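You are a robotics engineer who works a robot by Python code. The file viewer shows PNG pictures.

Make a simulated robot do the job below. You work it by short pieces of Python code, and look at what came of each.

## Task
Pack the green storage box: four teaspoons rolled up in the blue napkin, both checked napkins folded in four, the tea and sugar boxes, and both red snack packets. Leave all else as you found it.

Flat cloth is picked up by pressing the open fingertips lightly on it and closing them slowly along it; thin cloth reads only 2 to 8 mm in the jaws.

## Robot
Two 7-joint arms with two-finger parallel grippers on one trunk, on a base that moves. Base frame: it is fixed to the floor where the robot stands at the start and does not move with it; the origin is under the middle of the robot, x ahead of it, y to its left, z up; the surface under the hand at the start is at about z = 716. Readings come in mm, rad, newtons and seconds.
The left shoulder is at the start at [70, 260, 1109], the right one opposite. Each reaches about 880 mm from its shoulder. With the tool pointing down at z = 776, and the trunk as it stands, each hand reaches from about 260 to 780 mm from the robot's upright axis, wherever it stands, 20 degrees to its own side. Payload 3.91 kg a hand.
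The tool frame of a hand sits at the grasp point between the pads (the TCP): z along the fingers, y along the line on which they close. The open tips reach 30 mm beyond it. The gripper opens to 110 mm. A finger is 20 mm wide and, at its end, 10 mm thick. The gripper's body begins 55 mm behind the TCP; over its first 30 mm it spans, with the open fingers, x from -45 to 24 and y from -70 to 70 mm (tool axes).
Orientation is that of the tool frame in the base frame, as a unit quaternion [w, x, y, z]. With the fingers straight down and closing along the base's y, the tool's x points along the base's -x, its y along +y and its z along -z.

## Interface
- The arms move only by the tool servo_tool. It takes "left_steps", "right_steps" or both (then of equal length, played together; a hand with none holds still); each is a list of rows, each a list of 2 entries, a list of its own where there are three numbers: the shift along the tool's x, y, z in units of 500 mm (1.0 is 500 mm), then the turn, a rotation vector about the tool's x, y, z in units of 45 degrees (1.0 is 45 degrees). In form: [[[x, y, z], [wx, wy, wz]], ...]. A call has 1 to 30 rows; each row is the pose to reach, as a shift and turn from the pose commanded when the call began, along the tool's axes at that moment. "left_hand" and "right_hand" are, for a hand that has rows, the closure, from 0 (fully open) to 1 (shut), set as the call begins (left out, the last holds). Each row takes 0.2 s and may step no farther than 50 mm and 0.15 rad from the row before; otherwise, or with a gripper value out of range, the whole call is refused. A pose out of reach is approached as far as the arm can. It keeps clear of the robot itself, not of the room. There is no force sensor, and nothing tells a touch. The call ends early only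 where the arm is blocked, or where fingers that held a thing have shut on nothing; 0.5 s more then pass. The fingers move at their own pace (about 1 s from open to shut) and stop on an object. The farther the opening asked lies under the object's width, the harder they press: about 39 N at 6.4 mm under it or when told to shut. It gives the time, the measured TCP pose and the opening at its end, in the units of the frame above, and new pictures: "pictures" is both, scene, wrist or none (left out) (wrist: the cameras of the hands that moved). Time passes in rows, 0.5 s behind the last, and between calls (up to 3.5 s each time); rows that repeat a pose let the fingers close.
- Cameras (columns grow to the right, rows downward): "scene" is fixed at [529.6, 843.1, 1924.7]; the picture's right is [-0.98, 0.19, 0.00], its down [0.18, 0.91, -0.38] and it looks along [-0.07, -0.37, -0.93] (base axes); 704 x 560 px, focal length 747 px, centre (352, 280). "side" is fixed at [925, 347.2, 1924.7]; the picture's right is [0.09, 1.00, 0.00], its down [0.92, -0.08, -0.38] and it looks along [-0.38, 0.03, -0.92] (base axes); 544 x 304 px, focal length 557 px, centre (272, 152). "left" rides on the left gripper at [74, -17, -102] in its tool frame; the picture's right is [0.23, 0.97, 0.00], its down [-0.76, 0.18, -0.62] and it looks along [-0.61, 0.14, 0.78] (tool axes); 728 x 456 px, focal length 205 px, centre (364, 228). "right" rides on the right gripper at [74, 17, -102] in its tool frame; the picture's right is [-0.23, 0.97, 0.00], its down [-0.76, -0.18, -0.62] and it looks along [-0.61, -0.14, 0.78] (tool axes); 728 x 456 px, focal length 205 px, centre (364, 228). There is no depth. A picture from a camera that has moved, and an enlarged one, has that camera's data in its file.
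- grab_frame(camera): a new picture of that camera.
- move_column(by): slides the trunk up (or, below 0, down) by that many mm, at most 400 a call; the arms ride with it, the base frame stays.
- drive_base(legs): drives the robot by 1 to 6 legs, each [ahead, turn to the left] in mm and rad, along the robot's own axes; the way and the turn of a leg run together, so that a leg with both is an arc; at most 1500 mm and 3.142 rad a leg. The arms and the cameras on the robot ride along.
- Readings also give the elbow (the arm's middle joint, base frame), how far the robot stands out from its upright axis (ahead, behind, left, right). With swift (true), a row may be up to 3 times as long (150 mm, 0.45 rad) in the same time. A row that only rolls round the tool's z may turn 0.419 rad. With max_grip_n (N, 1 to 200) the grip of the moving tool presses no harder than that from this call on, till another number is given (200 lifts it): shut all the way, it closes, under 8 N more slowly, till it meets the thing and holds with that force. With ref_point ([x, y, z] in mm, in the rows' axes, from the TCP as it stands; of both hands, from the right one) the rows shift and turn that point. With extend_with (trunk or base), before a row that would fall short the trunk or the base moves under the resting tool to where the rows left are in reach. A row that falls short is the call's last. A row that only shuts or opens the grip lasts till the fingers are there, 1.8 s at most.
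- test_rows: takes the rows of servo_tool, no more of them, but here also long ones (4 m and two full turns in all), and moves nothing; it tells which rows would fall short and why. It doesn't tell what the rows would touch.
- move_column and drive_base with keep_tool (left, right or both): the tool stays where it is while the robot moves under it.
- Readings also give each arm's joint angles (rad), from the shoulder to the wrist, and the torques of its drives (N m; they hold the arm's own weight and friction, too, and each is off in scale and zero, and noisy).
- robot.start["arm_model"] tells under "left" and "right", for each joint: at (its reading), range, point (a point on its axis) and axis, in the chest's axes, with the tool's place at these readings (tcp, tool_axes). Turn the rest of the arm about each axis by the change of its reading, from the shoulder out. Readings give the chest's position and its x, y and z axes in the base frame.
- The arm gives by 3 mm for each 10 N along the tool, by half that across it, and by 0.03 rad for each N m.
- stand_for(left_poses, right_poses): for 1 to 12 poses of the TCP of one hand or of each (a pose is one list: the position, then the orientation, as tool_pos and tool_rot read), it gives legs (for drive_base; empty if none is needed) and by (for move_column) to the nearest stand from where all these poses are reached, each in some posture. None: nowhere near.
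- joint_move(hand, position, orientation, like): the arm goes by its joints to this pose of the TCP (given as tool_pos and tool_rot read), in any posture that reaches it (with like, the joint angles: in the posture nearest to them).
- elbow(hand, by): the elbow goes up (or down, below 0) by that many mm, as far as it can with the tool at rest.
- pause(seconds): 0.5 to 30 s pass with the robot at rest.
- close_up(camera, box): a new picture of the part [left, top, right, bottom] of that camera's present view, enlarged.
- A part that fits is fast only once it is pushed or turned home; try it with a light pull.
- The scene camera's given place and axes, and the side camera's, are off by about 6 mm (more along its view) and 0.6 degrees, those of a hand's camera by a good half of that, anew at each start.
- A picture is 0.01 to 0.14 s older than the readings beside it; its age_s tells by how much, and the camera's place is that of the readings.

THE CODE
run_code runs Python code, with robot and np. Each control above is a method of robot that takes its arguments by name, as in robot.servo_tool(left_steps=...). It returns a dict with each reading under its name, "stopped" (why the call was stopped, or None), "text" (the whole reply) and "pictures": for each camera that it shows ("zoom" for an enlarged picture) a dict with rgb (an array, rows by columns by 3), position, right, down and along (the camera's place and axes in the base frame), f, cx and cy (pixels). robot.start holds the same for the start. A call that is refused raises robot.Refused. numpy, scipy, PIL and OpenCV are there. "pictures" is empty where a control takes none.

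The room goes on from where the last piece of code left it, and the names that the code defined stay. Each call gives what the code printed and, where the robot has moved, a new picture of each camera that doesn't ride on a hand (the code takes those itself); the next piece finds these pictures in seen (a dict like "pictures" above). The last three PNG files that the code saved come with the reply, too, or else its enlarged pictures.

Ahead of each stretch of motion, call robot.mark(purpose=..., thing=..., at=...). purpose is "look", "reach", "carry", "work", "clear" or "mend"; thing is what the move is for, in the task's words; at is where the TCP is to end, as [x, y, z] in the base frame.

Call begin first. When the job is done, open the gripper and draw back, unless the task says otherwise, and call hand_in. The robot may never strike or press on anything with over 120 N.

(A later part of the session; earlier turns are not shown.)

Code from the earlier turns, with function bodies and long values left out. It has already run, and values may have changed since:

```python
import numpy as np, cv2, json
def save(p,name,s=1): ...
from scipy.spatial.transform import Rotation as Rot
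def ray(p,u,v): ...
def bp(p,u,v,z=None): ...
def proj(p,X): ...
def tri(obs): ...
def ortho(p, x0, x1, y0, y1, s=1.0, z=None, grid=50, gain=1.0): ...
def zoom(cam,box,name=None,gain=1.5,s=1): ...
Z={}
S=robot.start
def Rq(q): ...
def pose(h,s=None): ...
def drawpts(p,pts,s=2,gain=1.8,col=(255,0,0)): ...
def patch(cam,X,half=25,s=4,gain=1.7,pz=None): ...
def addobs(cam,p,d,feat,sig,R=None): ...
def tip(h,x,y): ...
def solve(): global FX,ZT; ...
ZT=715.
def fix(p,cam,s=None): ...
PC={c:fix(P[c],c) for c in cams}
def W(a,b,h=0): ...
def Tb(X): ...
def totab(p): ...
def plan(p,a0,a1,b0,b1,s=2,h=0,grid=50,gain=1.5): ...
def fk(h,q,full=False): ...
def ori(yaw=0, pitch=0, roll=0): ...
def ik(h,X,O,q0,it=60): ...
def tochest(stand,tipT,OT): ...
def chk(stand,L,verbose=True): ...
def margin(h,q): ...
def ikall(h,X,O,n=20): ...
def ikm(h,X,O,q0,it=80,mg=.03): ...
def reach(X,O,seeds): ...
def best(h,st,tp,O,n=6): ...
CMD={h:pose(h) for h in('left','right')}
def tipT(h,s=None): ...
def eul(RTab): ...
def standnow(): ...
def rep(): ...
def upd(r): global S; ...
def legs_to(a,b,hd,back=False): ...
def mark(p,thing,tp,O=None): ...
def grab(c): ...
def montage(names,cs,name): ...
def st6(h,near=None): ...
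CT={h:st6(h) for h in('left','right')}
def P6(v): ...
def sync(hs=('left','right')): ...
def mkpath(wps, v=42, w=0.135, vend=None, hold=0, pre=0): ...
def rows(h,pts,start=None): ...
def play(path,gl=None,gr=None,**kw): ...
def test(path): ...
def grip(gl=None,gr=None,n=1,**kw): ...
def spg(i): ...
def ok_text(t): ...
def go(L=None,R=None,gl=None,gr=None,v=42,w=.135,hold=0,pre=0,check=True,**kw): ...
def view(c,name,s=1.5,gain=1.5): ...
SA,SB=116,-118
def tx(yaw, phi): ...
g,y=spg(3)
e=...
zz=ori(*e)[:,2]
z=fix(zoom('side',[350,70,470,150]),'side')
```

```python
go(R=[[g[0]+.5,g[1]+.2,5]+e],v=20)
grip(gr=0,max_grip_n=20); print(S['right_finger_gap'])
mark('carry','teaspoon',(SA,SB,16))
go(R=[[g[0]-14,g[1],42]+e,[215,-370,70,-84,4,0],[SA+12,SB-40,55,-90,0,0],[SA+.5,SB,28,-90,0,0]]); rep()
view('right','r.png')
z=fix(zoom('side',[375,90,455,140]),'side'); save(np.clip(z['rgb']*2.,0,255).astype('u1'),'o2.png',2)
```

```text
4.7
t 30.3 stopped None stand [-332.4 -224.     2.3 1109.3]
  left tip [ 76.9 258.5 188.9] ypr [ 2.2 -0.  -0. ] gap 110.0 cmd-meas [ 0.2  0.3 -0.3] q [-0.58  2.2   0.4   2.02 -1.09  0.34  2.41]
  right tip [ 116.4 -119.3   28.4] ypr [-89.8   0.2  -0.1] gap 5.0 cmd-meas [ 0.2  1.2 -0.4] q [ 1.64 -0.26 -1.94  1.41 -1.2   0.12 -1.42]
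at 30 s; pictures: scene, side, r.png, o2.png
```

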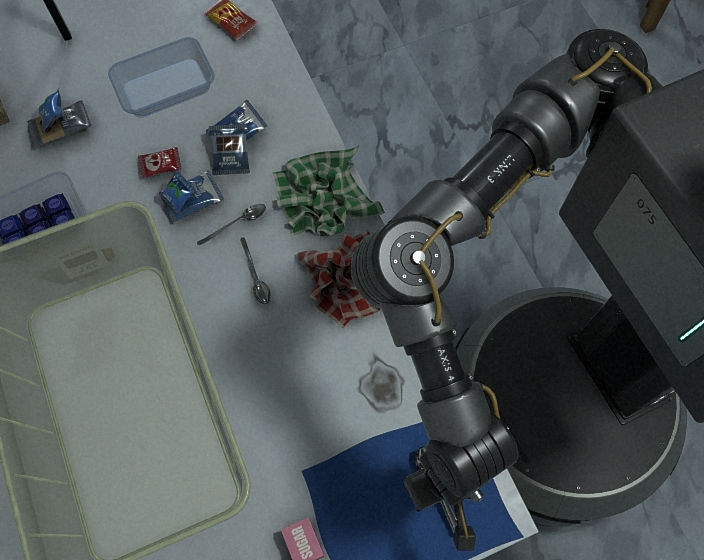

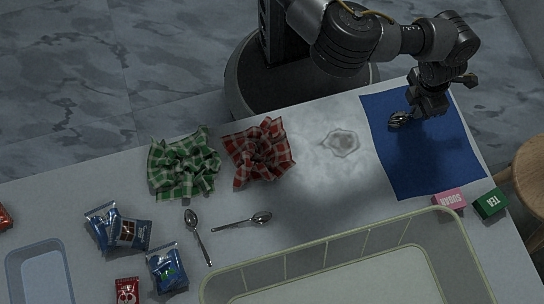

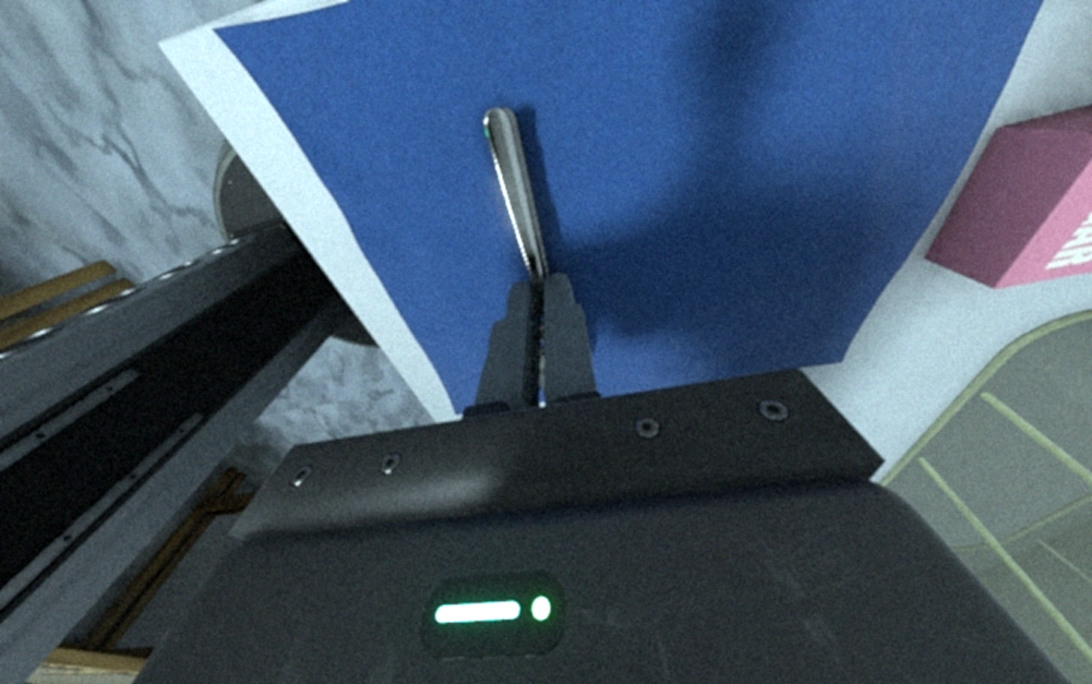

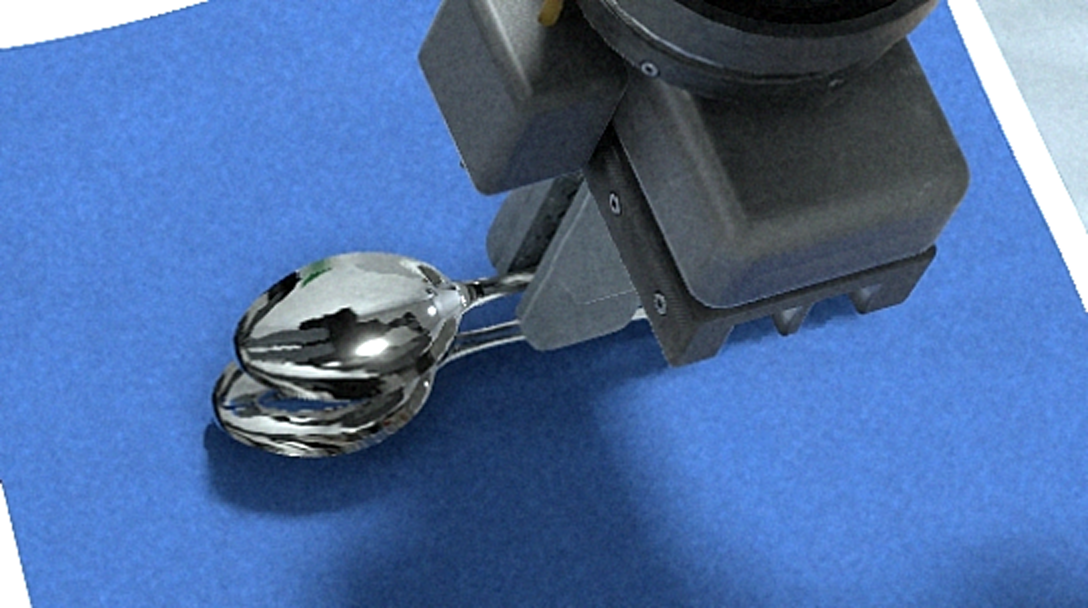

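```python
go(R=[[SA+.7,SB+.5,15,-90,0,0]],v=12); rep()
grip(gr=22)
g,y=spg(4)
mark('reach','teaspoon',(g[0],g[1],4))
go(R=[[SA+3,SB-5,48,-90,0,0],[180,-400,95,-125,0,0],[g[0]-8,g[1]+35,75,y+5,0,0],[g[0],g[1],30,y,0,0]]); rep()
view('right','r.png')
z=fix(zoom('side',[375,90,455,140]),'side'); save(np.clip(z['rgb']*2.,0,255).astype('u1'),'o2.png',2)
z=fix(zoom('scene',[395,435,485,545]),'scene'); save(plan(z,70,160,-210,-20,6,h=12,grid=10),'o.png')
```

```text
t 31.2 stopped None stand [-332.4 -223.9    2.3 1109.3]
  left tip [ 76.9 258.7 188.8] ypr [ 2.3 -0.  -0. ] gap 110.0 cmd-meas [ 0.1  0.1 -0.2] q [-0.58  2.2   0.4   2.02 -1.09  0.34  2.41]
  right tip [ 116.5 -118.    15.4] ypr [-89.8   0.1  -0.1] gap 5.0 cmd-meas [ 0.3  0.4 -0.4] q [ 1.61 -0.27 -1.96  1.39 -1.18  0.11 -1.43]
t 35.9 stopped None stand [-332.5 -223.9    2.3 1108.8]
  left tip [ 76.8 258.6 188.9] ypr [ 2.3 -0.  -0. ] gap 110.0 cmd-meas [ 0.2  0.2 -0.3] q [-0.58  2.2   0.4   2.02 -1.09  0.35  2.41]
  right tip [ 251.4 -682.3   30.7] ypr [-1.726e+02  1.000e-01 -0.000e+00] gap 22.0 cmd-meas [-0.8  0.6 -0.7] q [ 1.69  0.83 -2.11  1.28 -1.16  0.2  -1.19]
at 36 s; pictures: scene, side, r.png, o2.png, o.png
```

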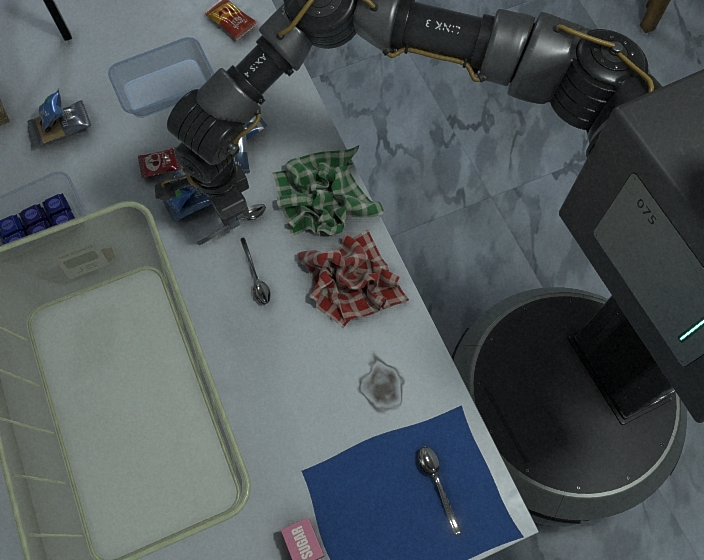

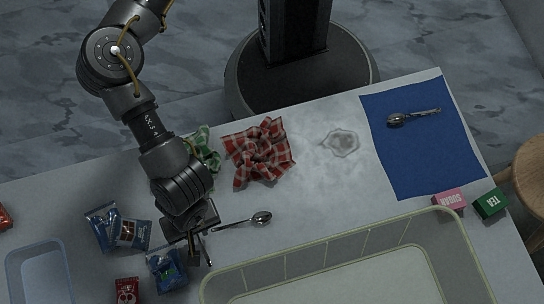

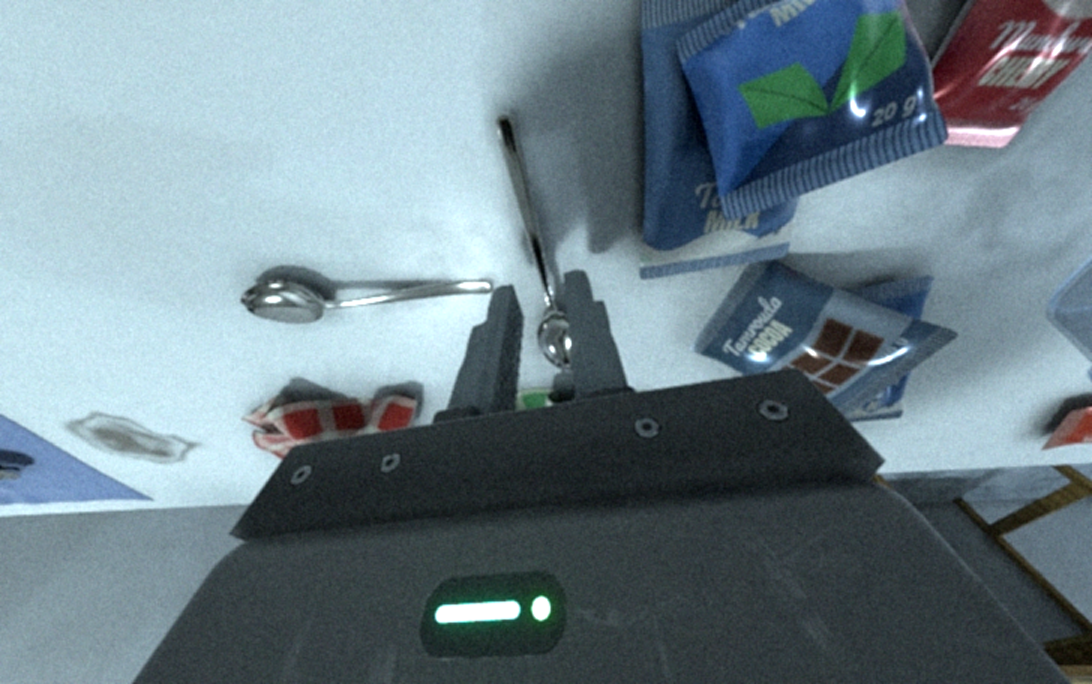

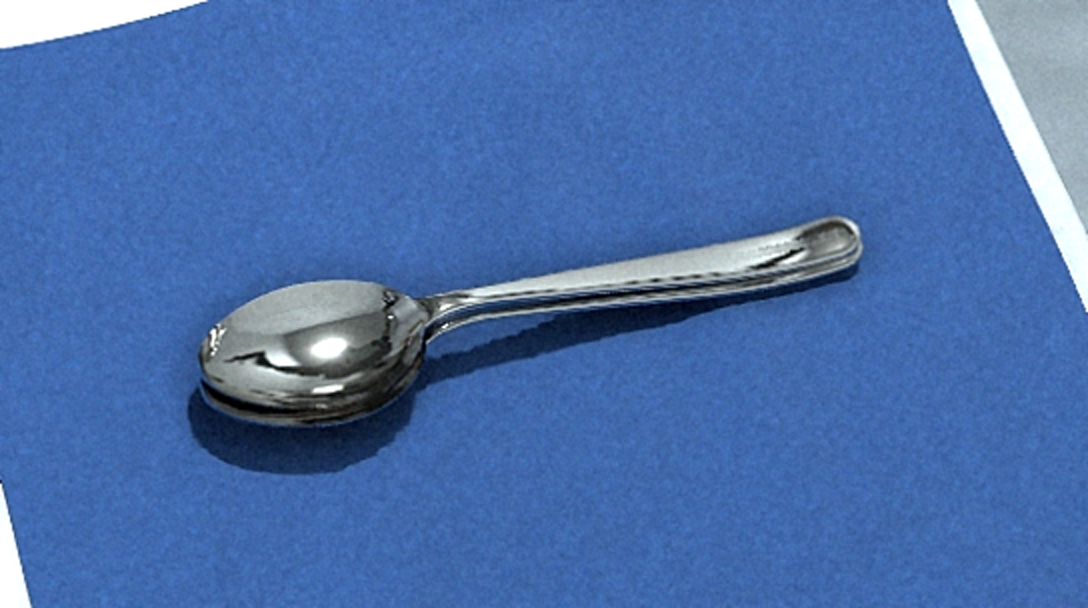

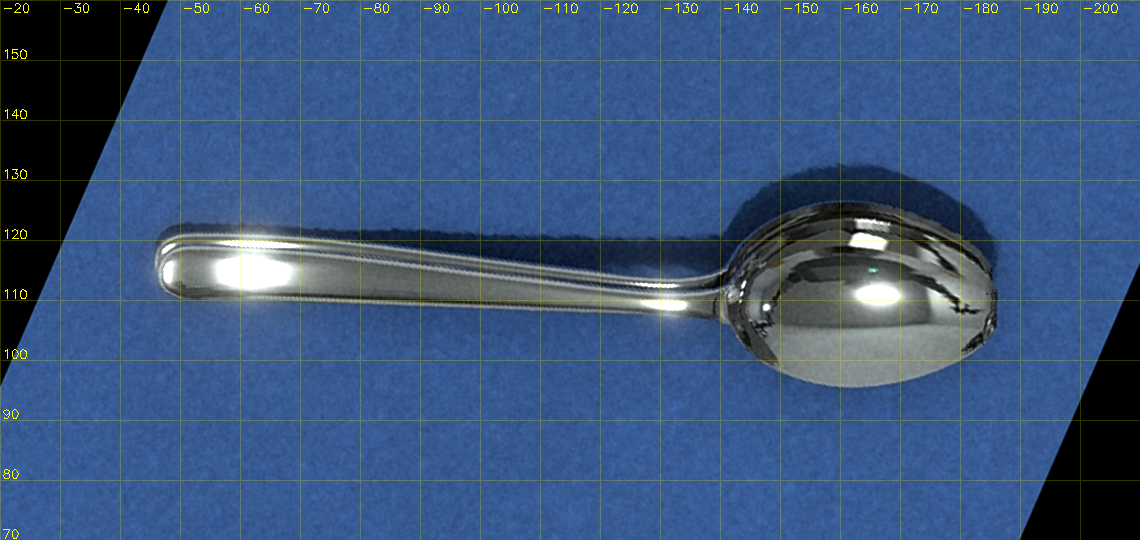

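```python
go(R=[[g[0]-.5,g[1]+.3,4,y,0,0]],v=20)
grip(gr=0,max_grip_n=20); print(S['right_finger_gap'])
BA,BB=92.5,-112.5
mark('carry','teaspoon',(BA,BB,6))
go(R=[[g[0]-3,g[1]+8,55,y,0,0],[190,-450,95,-215,0,0],[BA+8,BB-45,65,-268,0,0],[BA,BB,28,-273,0,0]]); rep()
view('right','r.png')
z=fix(zoom('side',[375,90,455,140]),'side'); save(np.clip(z['rgb']*2.,0,255).astype('u1'),'o2.png',2)
save(plan(PC['right'],50,160,-240,10,5,h=28,grid=10),'o.png')
```

```text
5.0
t 42.2 stopped None stand [-332.5 -224.     2.3 1108.3]
  left tip [ 76.9 258.5 189. ] ypr [ 2.2 -0.  -0. ] gap 110.0 cmd-meas [ 0.2  0.3 -0.4] q [-0.58  2.2   0.4   2.02 -1.09  0.35  2.41]
  right tip [  92.3 -113.2   28.6] ypr [87.1 -0.  -0.2] gap 5.2 cmd-meas [ 0.2  0.6 -0.6] q [ 1.65 -0.29 -1.95  1.48 -1.18  0.11  1.87]
at 42 s; pictures: scene, side, r.png, o2.png, o.png
```

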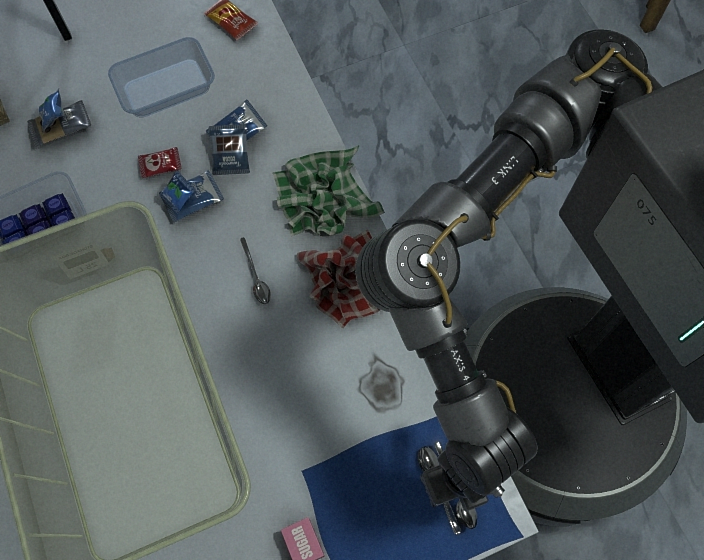

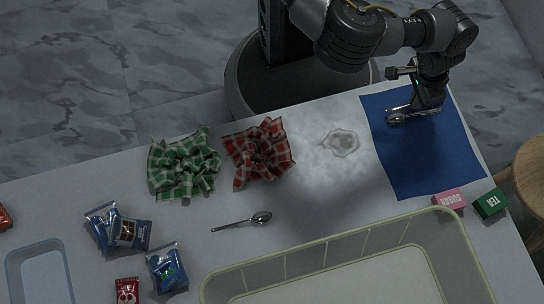

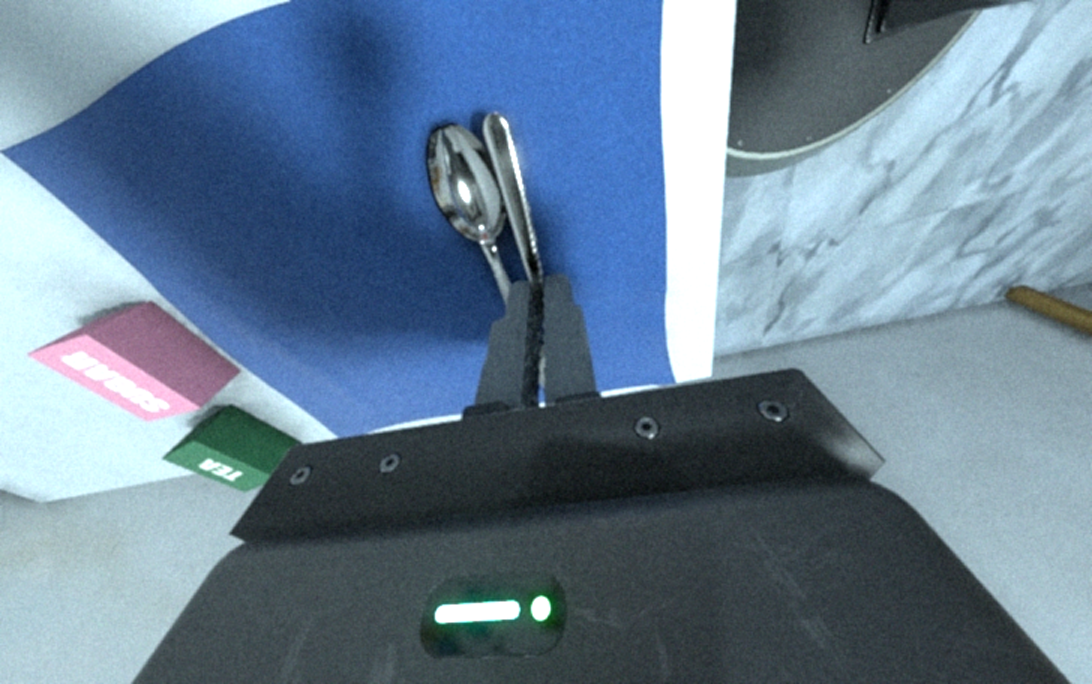

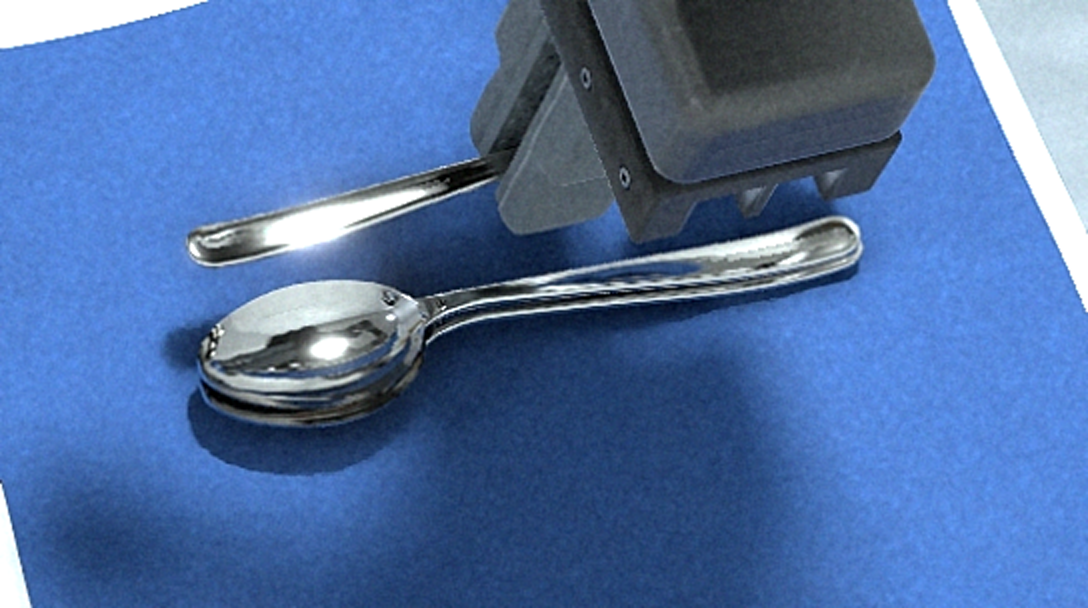

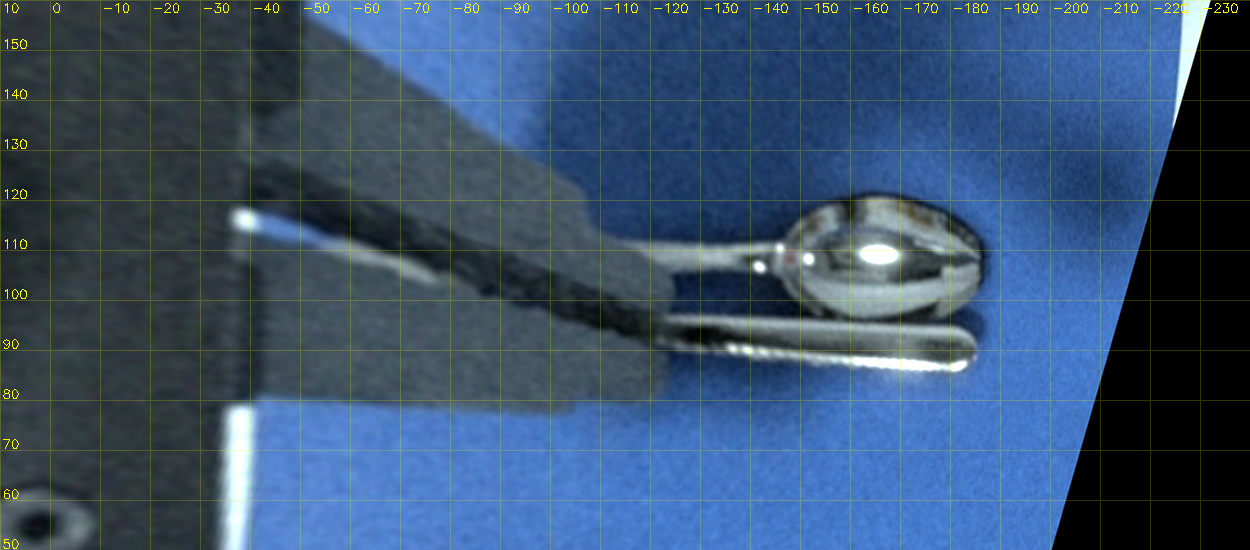

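```python
BA=91.5
go(R=[[BA,BB,5.5,-273,0,0]],v=13)
grip(gr=13)
g,y=spg(2); y-=360
go(R=[[BA,BB-2,38,-273,0,0]],v=25)
mark('reach','teaspoon',(g[0],g[1],4))
go(R=[[130,-260,85,-273,0,0],[g[0]-12,g[1]+45,75,y,0,0],[g[0],g[1],30,y,0,0]],gr=22); rep()
view('right','r.png')
z=fix(zoom('scene',[395,435,485,545]),'scene'); save(plan(z,60,150,-210,-20,6,h=12,grid=10),'o.png')
save(plan(PC['right'],200,300,-670,-490,6,h=10,grid=10),'o2.png')
```

```text
t 48.1 stopped None stand [-332.7 -224.     2.3 1110.3]
  left tip [ 76.7 258.5 189. ] ypr [ 2.3 -0.  -0. ] gap 110.0 cmd-meas [ 0.4  0.2 -0.4] q [-0.59  2.2   0.4   2.02 -1.09  0.34  2.41]
  right tip [ 247.9 -580.8   30.1] ypr [88.3  0.   0.2] gap 22.2 cmd-meas [ 0.1  1.3 -0.1] q [ 1.75  0.68 -2.2   1.48 -1.06  0.18  0.87]
at 48 s; pictures: scene, side, r.png, o.png, o2.png
```

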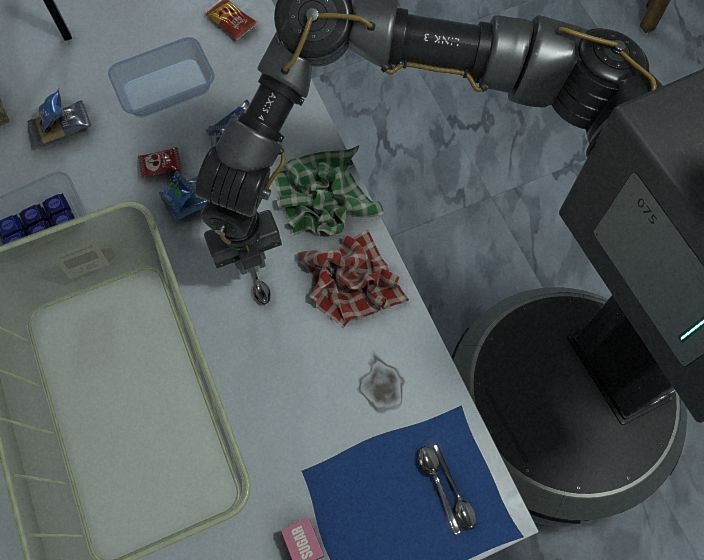

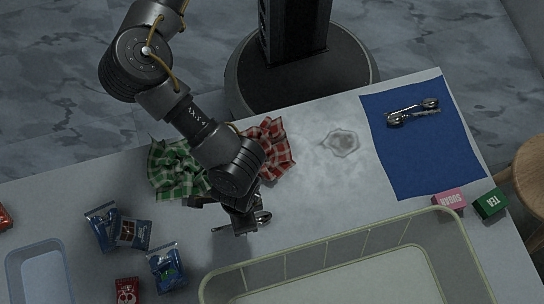

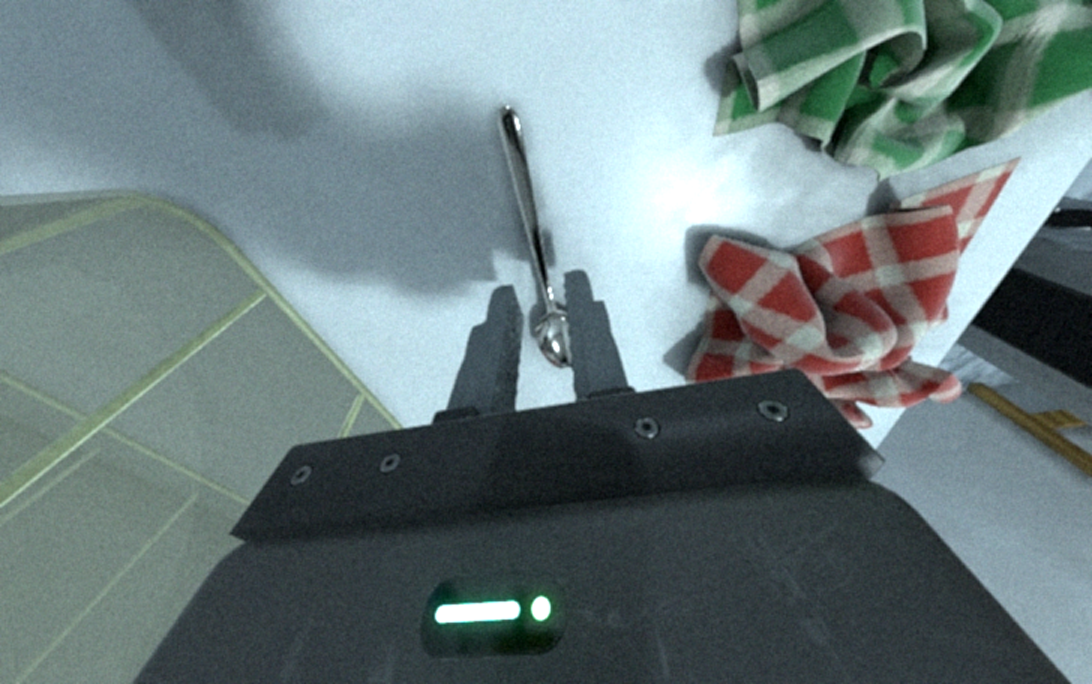

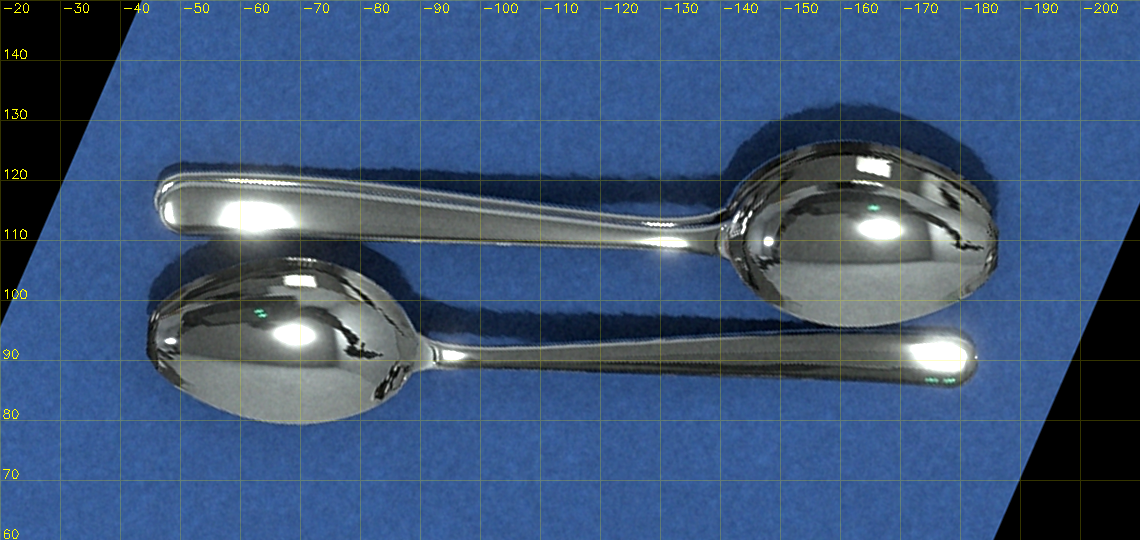

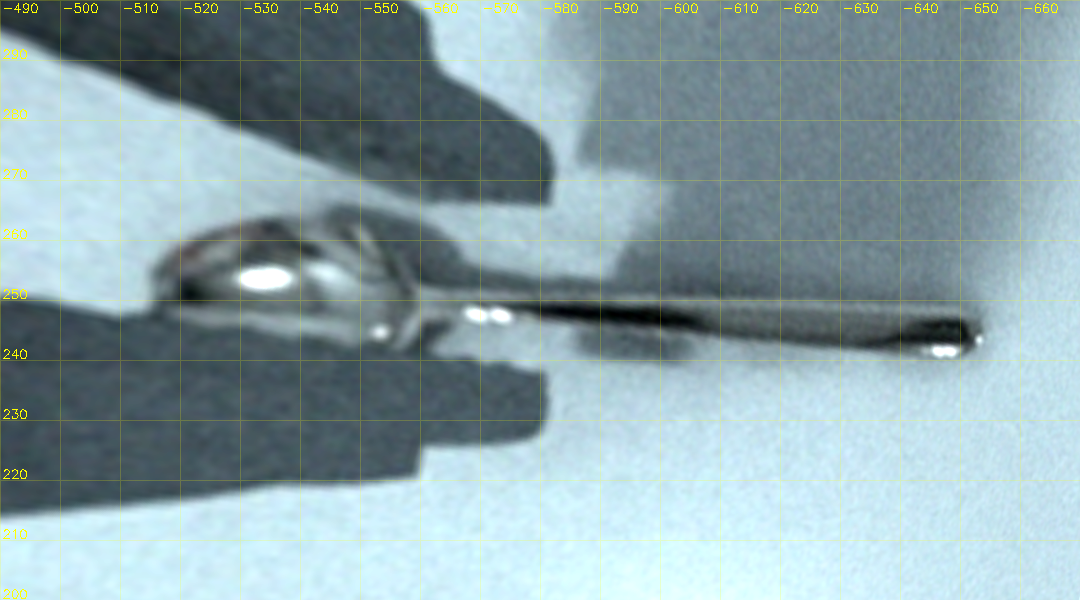

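```python
go(R=[[g[0],g[1],5.5,y,0,0]],v=20)
grip(gr=0,max_grip_n=20); print(S['right_finger_gap'])
mark('carry','teaspoon',(BA,BB,15))
go(R=[[g[0]-4,g[1]+10,55,y,0,0],[175,-350,90,-272,0,0],[BA+8,BB-45,65,-272,0,0],[BA,BB,30,-272.5,0,0]]); rep()
if S['right_finger_gap']>3:
    go(R=[[BA,BB,15,-272.5,0,0]],v=10)
    grip(gr=13)
    mark('clear','teaspoon',(70,-180,55))
    go(R=[[BA-1,BB-3,42,-272,0,0],[60,-185,55,-270,0,0]],v=30); rep()
view('right','r.png')
z=fix(zoom('side',[355,70,475,150]),'side'); save(np.clip(z['rgb']*2.,0,255).astype('u1'),'o2.png',2)
```

```text
5.2
t 53.6 stopped None stand [-332.4 -223.9    2.3 1108.1]
  left tip [ 76.9 258.7 188.9] ypr [ 2.2 -0.  -0. ] gap 110.0 cmd-meas [ 0.1  0.1 -0.3] q [-0.58  2.2   0.4   2.02 -1.09  0.35  2.41]
  right tip [  90.9 -112.7   30.1] ypr [87.8  0.   0.2] gap 5.0 cmd-meas [ 0.7  0.2 -0.1] q [ 1.65 -0.28 -1.94  1.49 -1.18  0.11  1.86]
t 57.2 stopped None stand [-332.2 -223.8    2.3 1108.8]
  left tip [ 77.  258.8 188.7] ypr [ 2.3 -0.  -0. ] gap 110.0 cmd-meas [ 0.   0.  -0.1] q [-0.58  2.2   0.4   2.02 -1.09  0.35  2.41]
  right tip [  60.  -186.4   55.4] ypr [90.3 -0.2  0. ] gap 13.1 cmd-meas [-0.1  1.4 -0.4] q [ 1.7  -0.1  -1.9   1.87 -1.21  0.04  1.99]
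at 57 s; pictures: scene, side, r.png, o2.png
```

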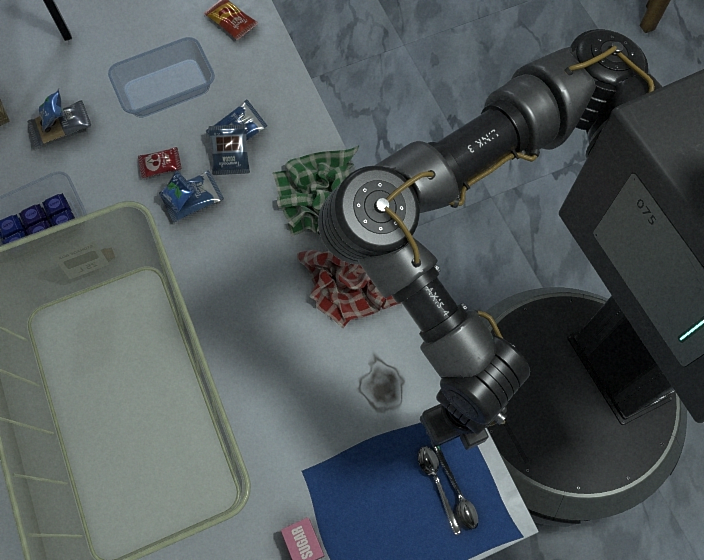

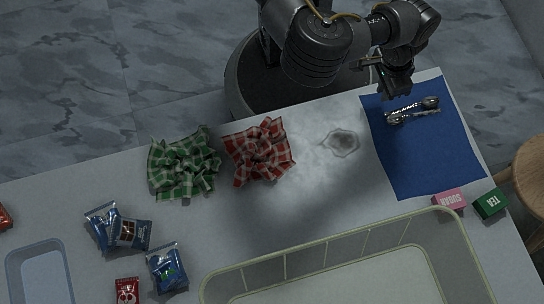

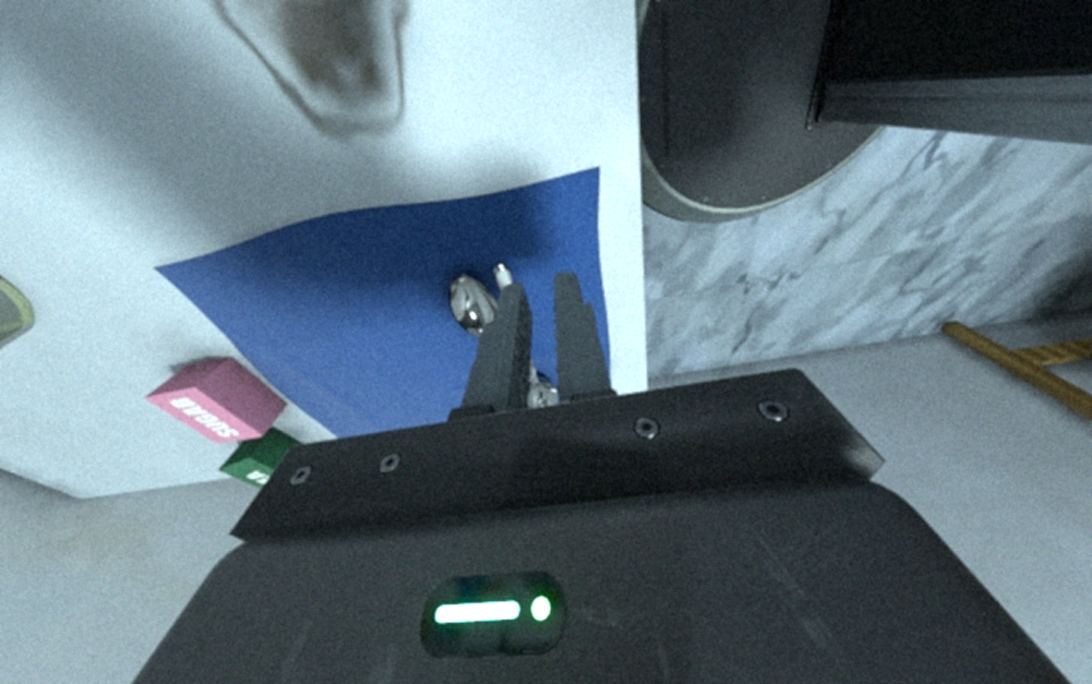

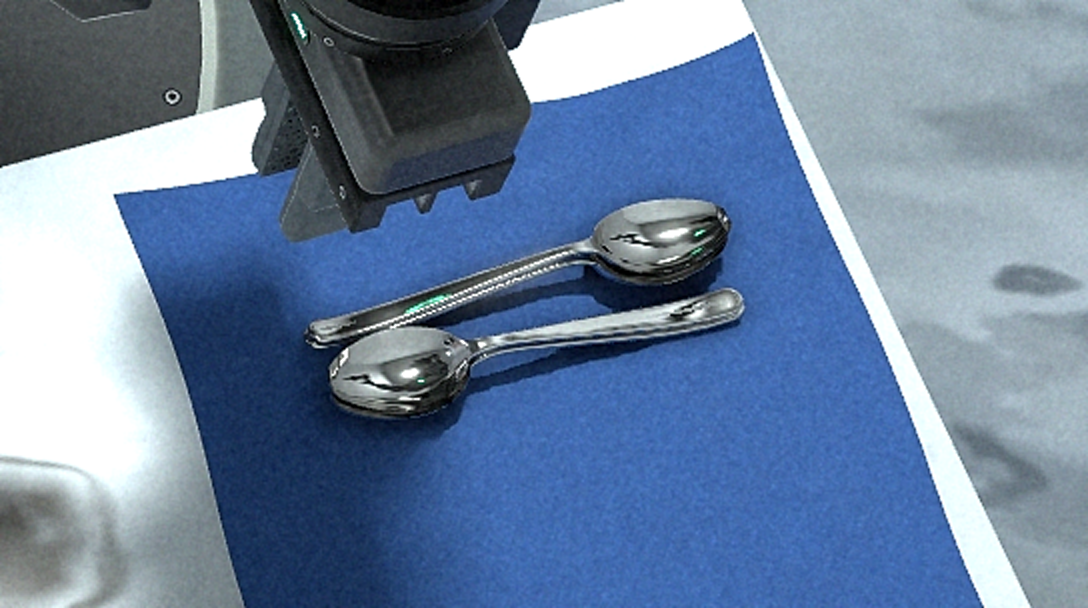

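```python
st=standnow()
def chest2T(X,st=None):
    a,b,hd,z=st or standnow(); Rz=Rot.from_euler('z',hd,degrees=True).as_matrix(); return np.array(X)@Rz.T+[a,b,z-ZT]
for tgt in [(50,-20,110),(60,60,150)]:
    X,Oc=tochest(st,tgt,ori(-90)); q1,e=ik('left',X,Oc,[2.1,.3,-2.4,2.3,-.8,-.2,1.7]); print(q1.round(2),e)
    q0=np.array(S['left_joint angles'])
    for s in np.linspace(0,1,9):
        x,o,pts,_=fk('left',q0+(q1-q0)*s,True); print(chest2T(x+30*o[:,2]).round(0),o[:,2].round(2),chest2T(pts[3]).round(0))
for tgt,O in [((44,-42,0),ori(-90)),((120,-42,30),ori(-90,-35)),((280,-42,0),ori(-90)),((-10,-42,30),ori(-90))]:
    X,Oc=tochest(st,tgt,O)
    for sd in (q0,q1):
        q,e=ik('left',X,Oc,sd,150); print(tgt,q.round(2),round(e,1))
```

```text
[ 2.13  0.32 -2.37  2.33 -0.79  0.03  1.76] 0.051385996815274754
[ 77. 258. 189.] [-0. -0. -1.] [-132.  342.  573.]
[ 29. 299. 165.] [ 0.08 -0.14 -0.99] [-221.  389.  530.]
[ 11. 264. 114.] [ 0.15 -0.34 -0.93] [-263.  414.  448.]
[ 25. 171.  76.] [ 0.15 -0.55 -0.82] [-246.  416.  362.]
[44. 52. 71.] [ 0.07 -0.69 -0.72] [-177.  395.  306.]
[ 41. -51.  86.] [-0.08 -0.71 -0.7 ] [-82. 354. 302.]
[  22. -107.   95.] [-0.19 -0.6  -0.78] [  3. 296. 357.]
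[ 17. -95.  92.] [-0.17 -0.34 -0.92] [ 51. 226. 455.]
[ 50. -20. 110.] [ 0.  0. -1.] [ 45. 148. 571.]
[ 2.29  0.55 -2.47  2.33 -0.84  0.15  1.52] 0.004101801758557184
[ 77. 258. 189.] [-0. -0. -1.] [-132.  342.  573.]
[ 28. 303. 175.] [ 0.08 -0.12 -0.99] [-221.  385.  541.]
[  5. 278. 131.] [ 0.14 -0.3  -0.94] [-268.  411.  470.]
[ 15. 201.  94.] [ 0.15 -0.5  -0.85] [-260.  418.  392.]
[ 35. 100.  84.] [ 0.08 -0.64 -0.77] [-202.  408.  340.]
[41. 12. 95.] [-0.04 -0.67 -0.74] [-119.  381.  337.]
[ 35. -31. 106.] [-0.14 -0.56 -0.82] [-43. 341. 389.]
[ 38. -14. 115.] [-0.13 -0.32 -0.94] [ -2. 289. 483.]
[ 60.  60. 150.] [-0. -0. -1.] [-14. 229. 596.]
(44, -42, 0) [-1.12  2.54  0.65  2.35 -0.67 -0.14  1.45] 109.3
(44, -42, 0) [ 1.83  0.2  -2.43  2.2  -0.75 -0.21  1.75] 0.0
(120, -42, 30) [-1.12  2.54  0.75  1.99 -0.82  0.57  1.34] 163.4
(120, -42, 30) [ 1.77  0.05 -2.54  1.38 -0.85  0.95  1.23] 0.1
(280, -42, 0) [-1.12  2.54  0.71  1.89 -0.64  0.12  1.18] 175.0
(280, -42, 0) [ 1.74  0.07 -2.47  1.23 -0.75  0.42  1.23] 0.2
(-10, -42, 30) [-1.12  2.54  0.72  2.48 -0.75 -0.18  1.58] 93.2
(-10, -42, 30) [ 1.89  0.16 -2.41  2.42 -0.78 -0.3   1.95] 0.1
at 57 s; pictures: none, as the robot has not moved
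```

```python
def jmove(h,v,like):
    p,R=P6(v); q=Rot.from_matrix(R).as_quat(); 
    r=upd(robot.joint_move(hand=h,position=p.tolist(),orientation=[float(q[3]),*map(float,q[:3])],like=[float(x) for x in like]))
    CT[h]=np.array(v,float); CMD[h]=P6(CT[h])
    if r['stopped']: print(r['stopped']); sync([h])
mark('reach','blue napkin',(44,-42,0))
jmove('left',[58,50,130,-90,0,0],[2.2,.5,-2.45,2.33,-.84,.1,1.55]); rep()
```

```text
t 62.9 stopped None stand [-332.2 -224.1    2.3 1108.9]
  left tip [ 58.2  50.6 129.4] ypr [-89.8  -0.2  -0.1] gap 110.0 cmd-meas [-0.3 -0.6  0.6] q [ 2.16  0.58 -2.33  2.33 -0.95  0.09  1.55]
  right tip [  59.9 -186.    55.4] ypr [90.3 -0.3  0. ] gap 13.1 cmd-meas [-0.1  1.  -0.4] q [ 1.7  -0.1  -1.9   1.87 -1.21  0.04  1.99]
at 63 s; pictures: scene, side
```

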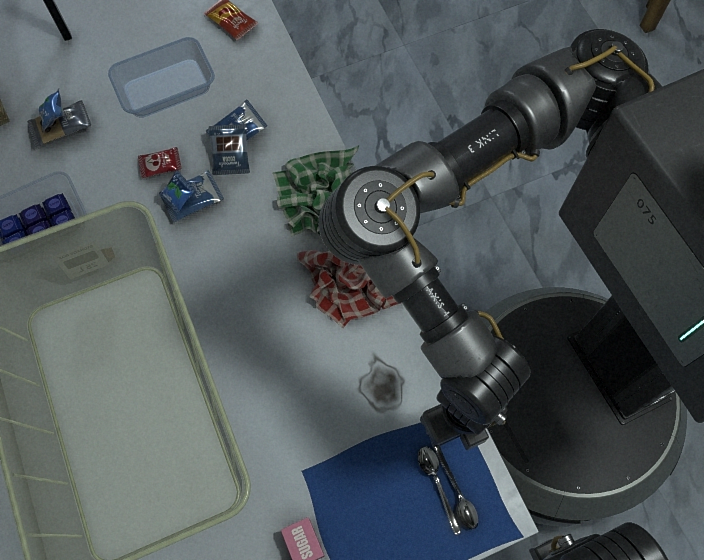

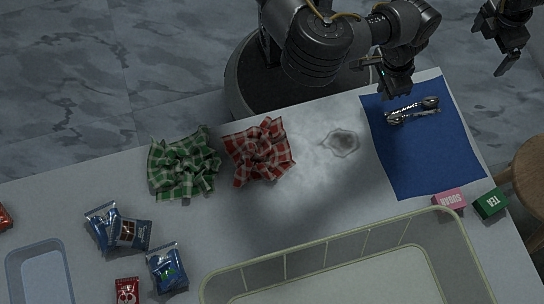

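```python
print(S['left_joint torques'],S['right_joint torques'])
go(L=[[48,-25,45,-90,0,0],[45.5,-38,6,-90,0,0]],R=[[46,-189,32,-270,0,0],[42,-190,6,-270,0,0]],gl=26,gr=26,v=35); rep()
print(S['left_joint torques'],S['right_joint torques'])
go(L=[[45.5,-38,-1,-90,0,0]],R=[[42,-190,-1,-270,0,0]],v=4); rep()
print(S['left_joint torques'],S['right_joint torques'])
def both(name,box=(250,90,480,260),gain=1.6):
    ims=[np.clip(zoom(h,list(box))['rgb']*gain,0,255).astype('u1') for h in('left','right')]
    save(np.hstack(ims),name)
both('w.png')
```

```text
[14.78, -2.66, 5.77, -1.4, -0.1, 0.2, -0.08] [21.43, 1.89, 5.89, 0.19, -0.39, -0.27, -0.06]
t 64.6 stopped None stand [-332.4 -224.1    2.3 1109.2]
  left tip [ 45.8 -37.5   5.6] ypr [-89.8   0.1  -0.2] gap 26.0 cmd-meas [-0.3 -0.6  0.4] q [ 1.72  0.34 -2.2   2.2  -1.01 -0.22  1.72]
  right tip [  41.8 -190.9    6.8] ypr [90.3 -0.3  0. ] gap 26.2 cmd-meas [ 0.   1.  -0.8] q [ 1.6  -0.12 -1.96  1.87 -1.18 -0.08  2.  ]
[16.63, 0.37, 6.18, 1.08, -0.15, -0.06, -0.02] [19.77, 0.74, 5.67, 0.75, -0.32, -0.34, 0.05]
t 65.4 stopped None stand [-333.2 -224.4    2.3 1109.5]
  left tip [ 45.8 -37.5   2.1] ypr [-89.8   0.1  -0.2] gap 26.0 cmd-meas [-0.3 -0.6 -3.1] q [ 1.7   0.34 -2.2   2.2  -1.   -0.22  1.71]
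  right tip [  41.8 -191.6    2. ] ypr [90.2 -0.2  0. ] gap 26.2 cmd-meas [ 0.2  1.7 -3. ] q [ 1.59 -0.12 -1.97  1.86 -1.18 -0.09  1.99]
[12.95, -0.08, 4.82, 0.07, 0.16, 0.07, -0.1] [18.51, -0.41, 4.76, 0.34, -0.15, -0.33, -0.06]
at 65 s; pictures: scene, side, w.png
```

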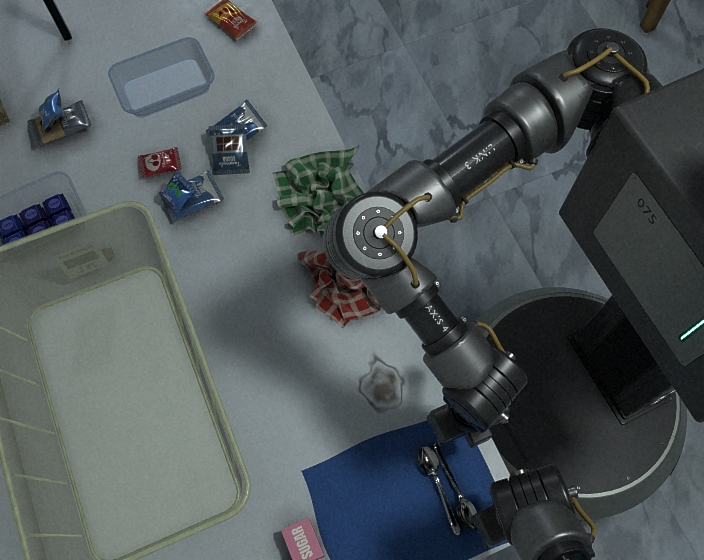

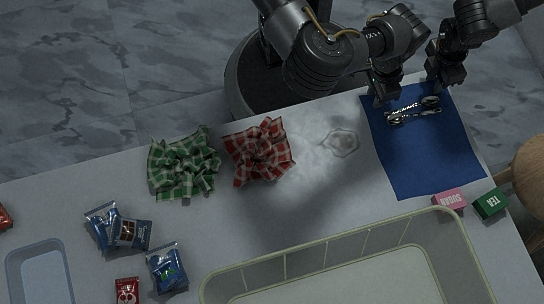

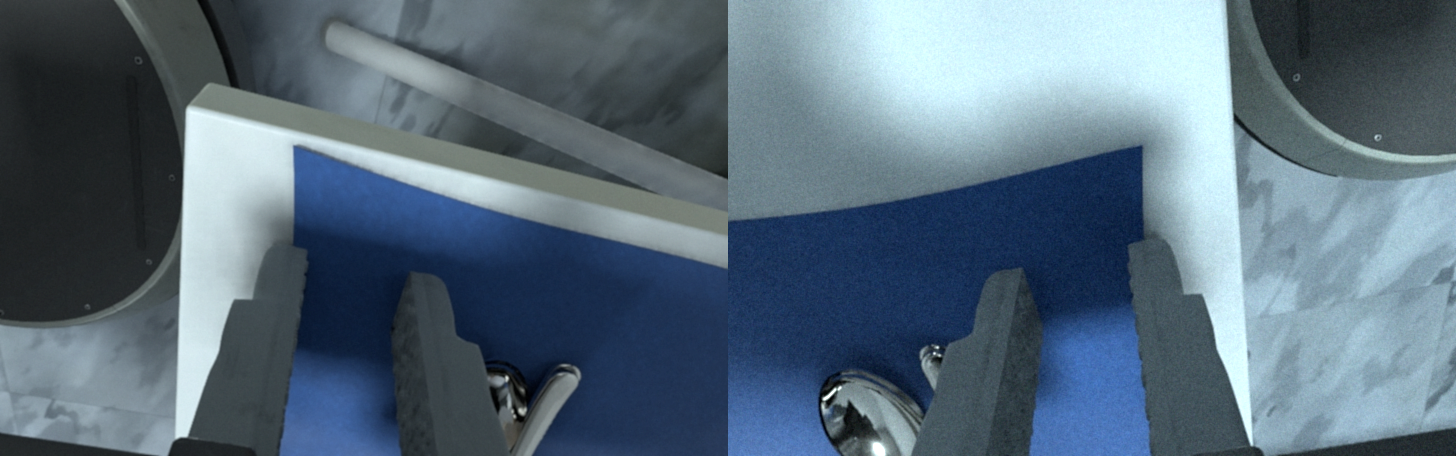

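```python
mark('work','blue napkin',(44,-114,0))
path={h:np.array([CT[h]+[0,0,1,0,0,0]]) for h in('left','right')}
play(path,0,0,max_grip_n=7.5); rep(); both('w.png')
```

```text
t 67.8 stopped None stand [-333.  -224.3    2.3 1108. ]
  left tip [ 45.2 -38.1   2.1] ypr [-89.9   0.2  -0.1] gap 2.2 cmd-meas [ 0.5  0.  -2.1] q [ 1.72  0.33 -2.22  2.2  -0.99 -0.22  1.72]
  right tip [  41.4 -191.2    2.1] ypr [90.2 -0.  -0. ] gap 4.1 cmd-meas [ 0.6  1.2 -2.1] q [ 1.59 -0.12 -1.96  1.86 -1.18 -0.09  2.  ]
at 68 s; pictures: scene, side, w.png
```

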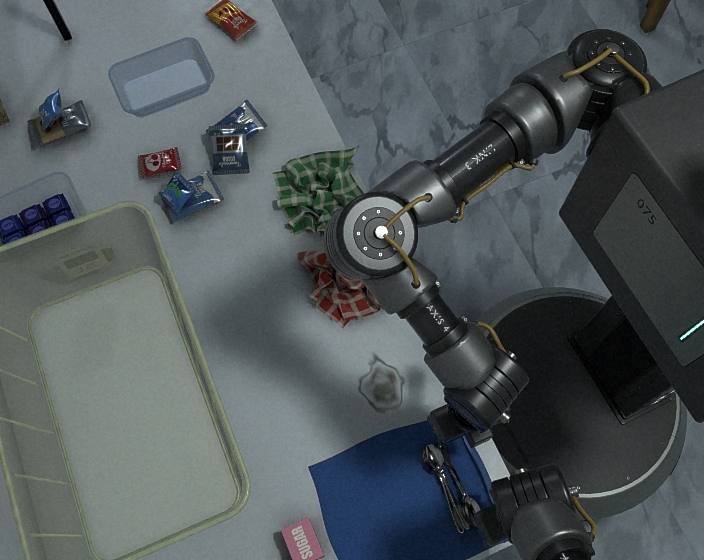

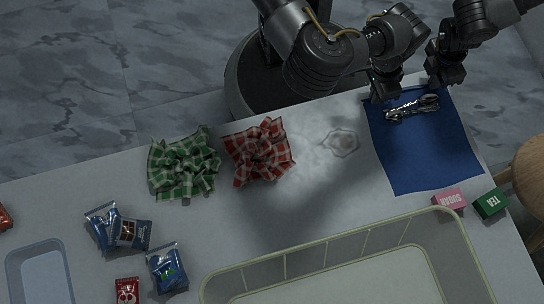

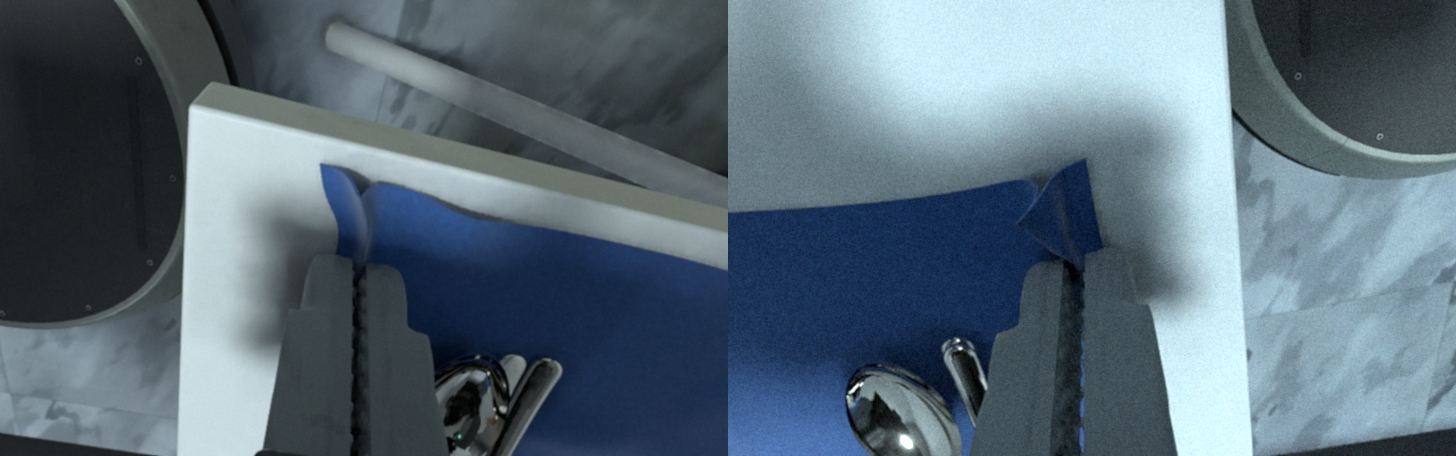

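```python
def zplan(cam,a0,a1,b0,b1,s,h=2,grid=20,gain=1.6):
    p=grab(cam); uv=proj(p,[W(a,b,h) for a in(a0,a1) for b in(b0,b1)]); H,Wd=p['rgb'].shape[:2]
    lo=np.maximum(uv.min(0)-3,0);hi=np.minimum(uv.max(0)+3,[Wd,H])
    z=fix(zoom(cam,[int(lo[0]),int(lo[1]),int(hi[0]),int(hi[1])]),cam); return plan(z,a0,a1,b0,b1,s,h=h,grid=grid,gain=gain)
def zat(cam,a,b,h,half,gain=1.8,s=2):
    p=grab(cam); u,v=proj(p,W(a,b,h)); H,Wd=p['rgb'].shape[:2]
    d=(W(a,b,h)-p['position'])@p['along']; r=half*p['f']/d; ry=r*H/Wd
    box=[int(max(0,u-r)),int(max(0,v-ry)),int(min(Wd,u+r)),int(min(H,v+ry))]
    z=fix(zoom(cam,box),cam); Z[cam]=z
    return cv2.resize(np.clip(z['rgb']*float(gain),0,255).astype('u1'),None,fx=s,fy=s,interpolation=cv2.INTER_CUBIC)
save(zat('side',80,-115,10,140),'a.png'); save(zplan('scene',0,180,-250,10,5,h=10),'b.png')
```

```text
at 68 s; pictures: a.png, b.png
```

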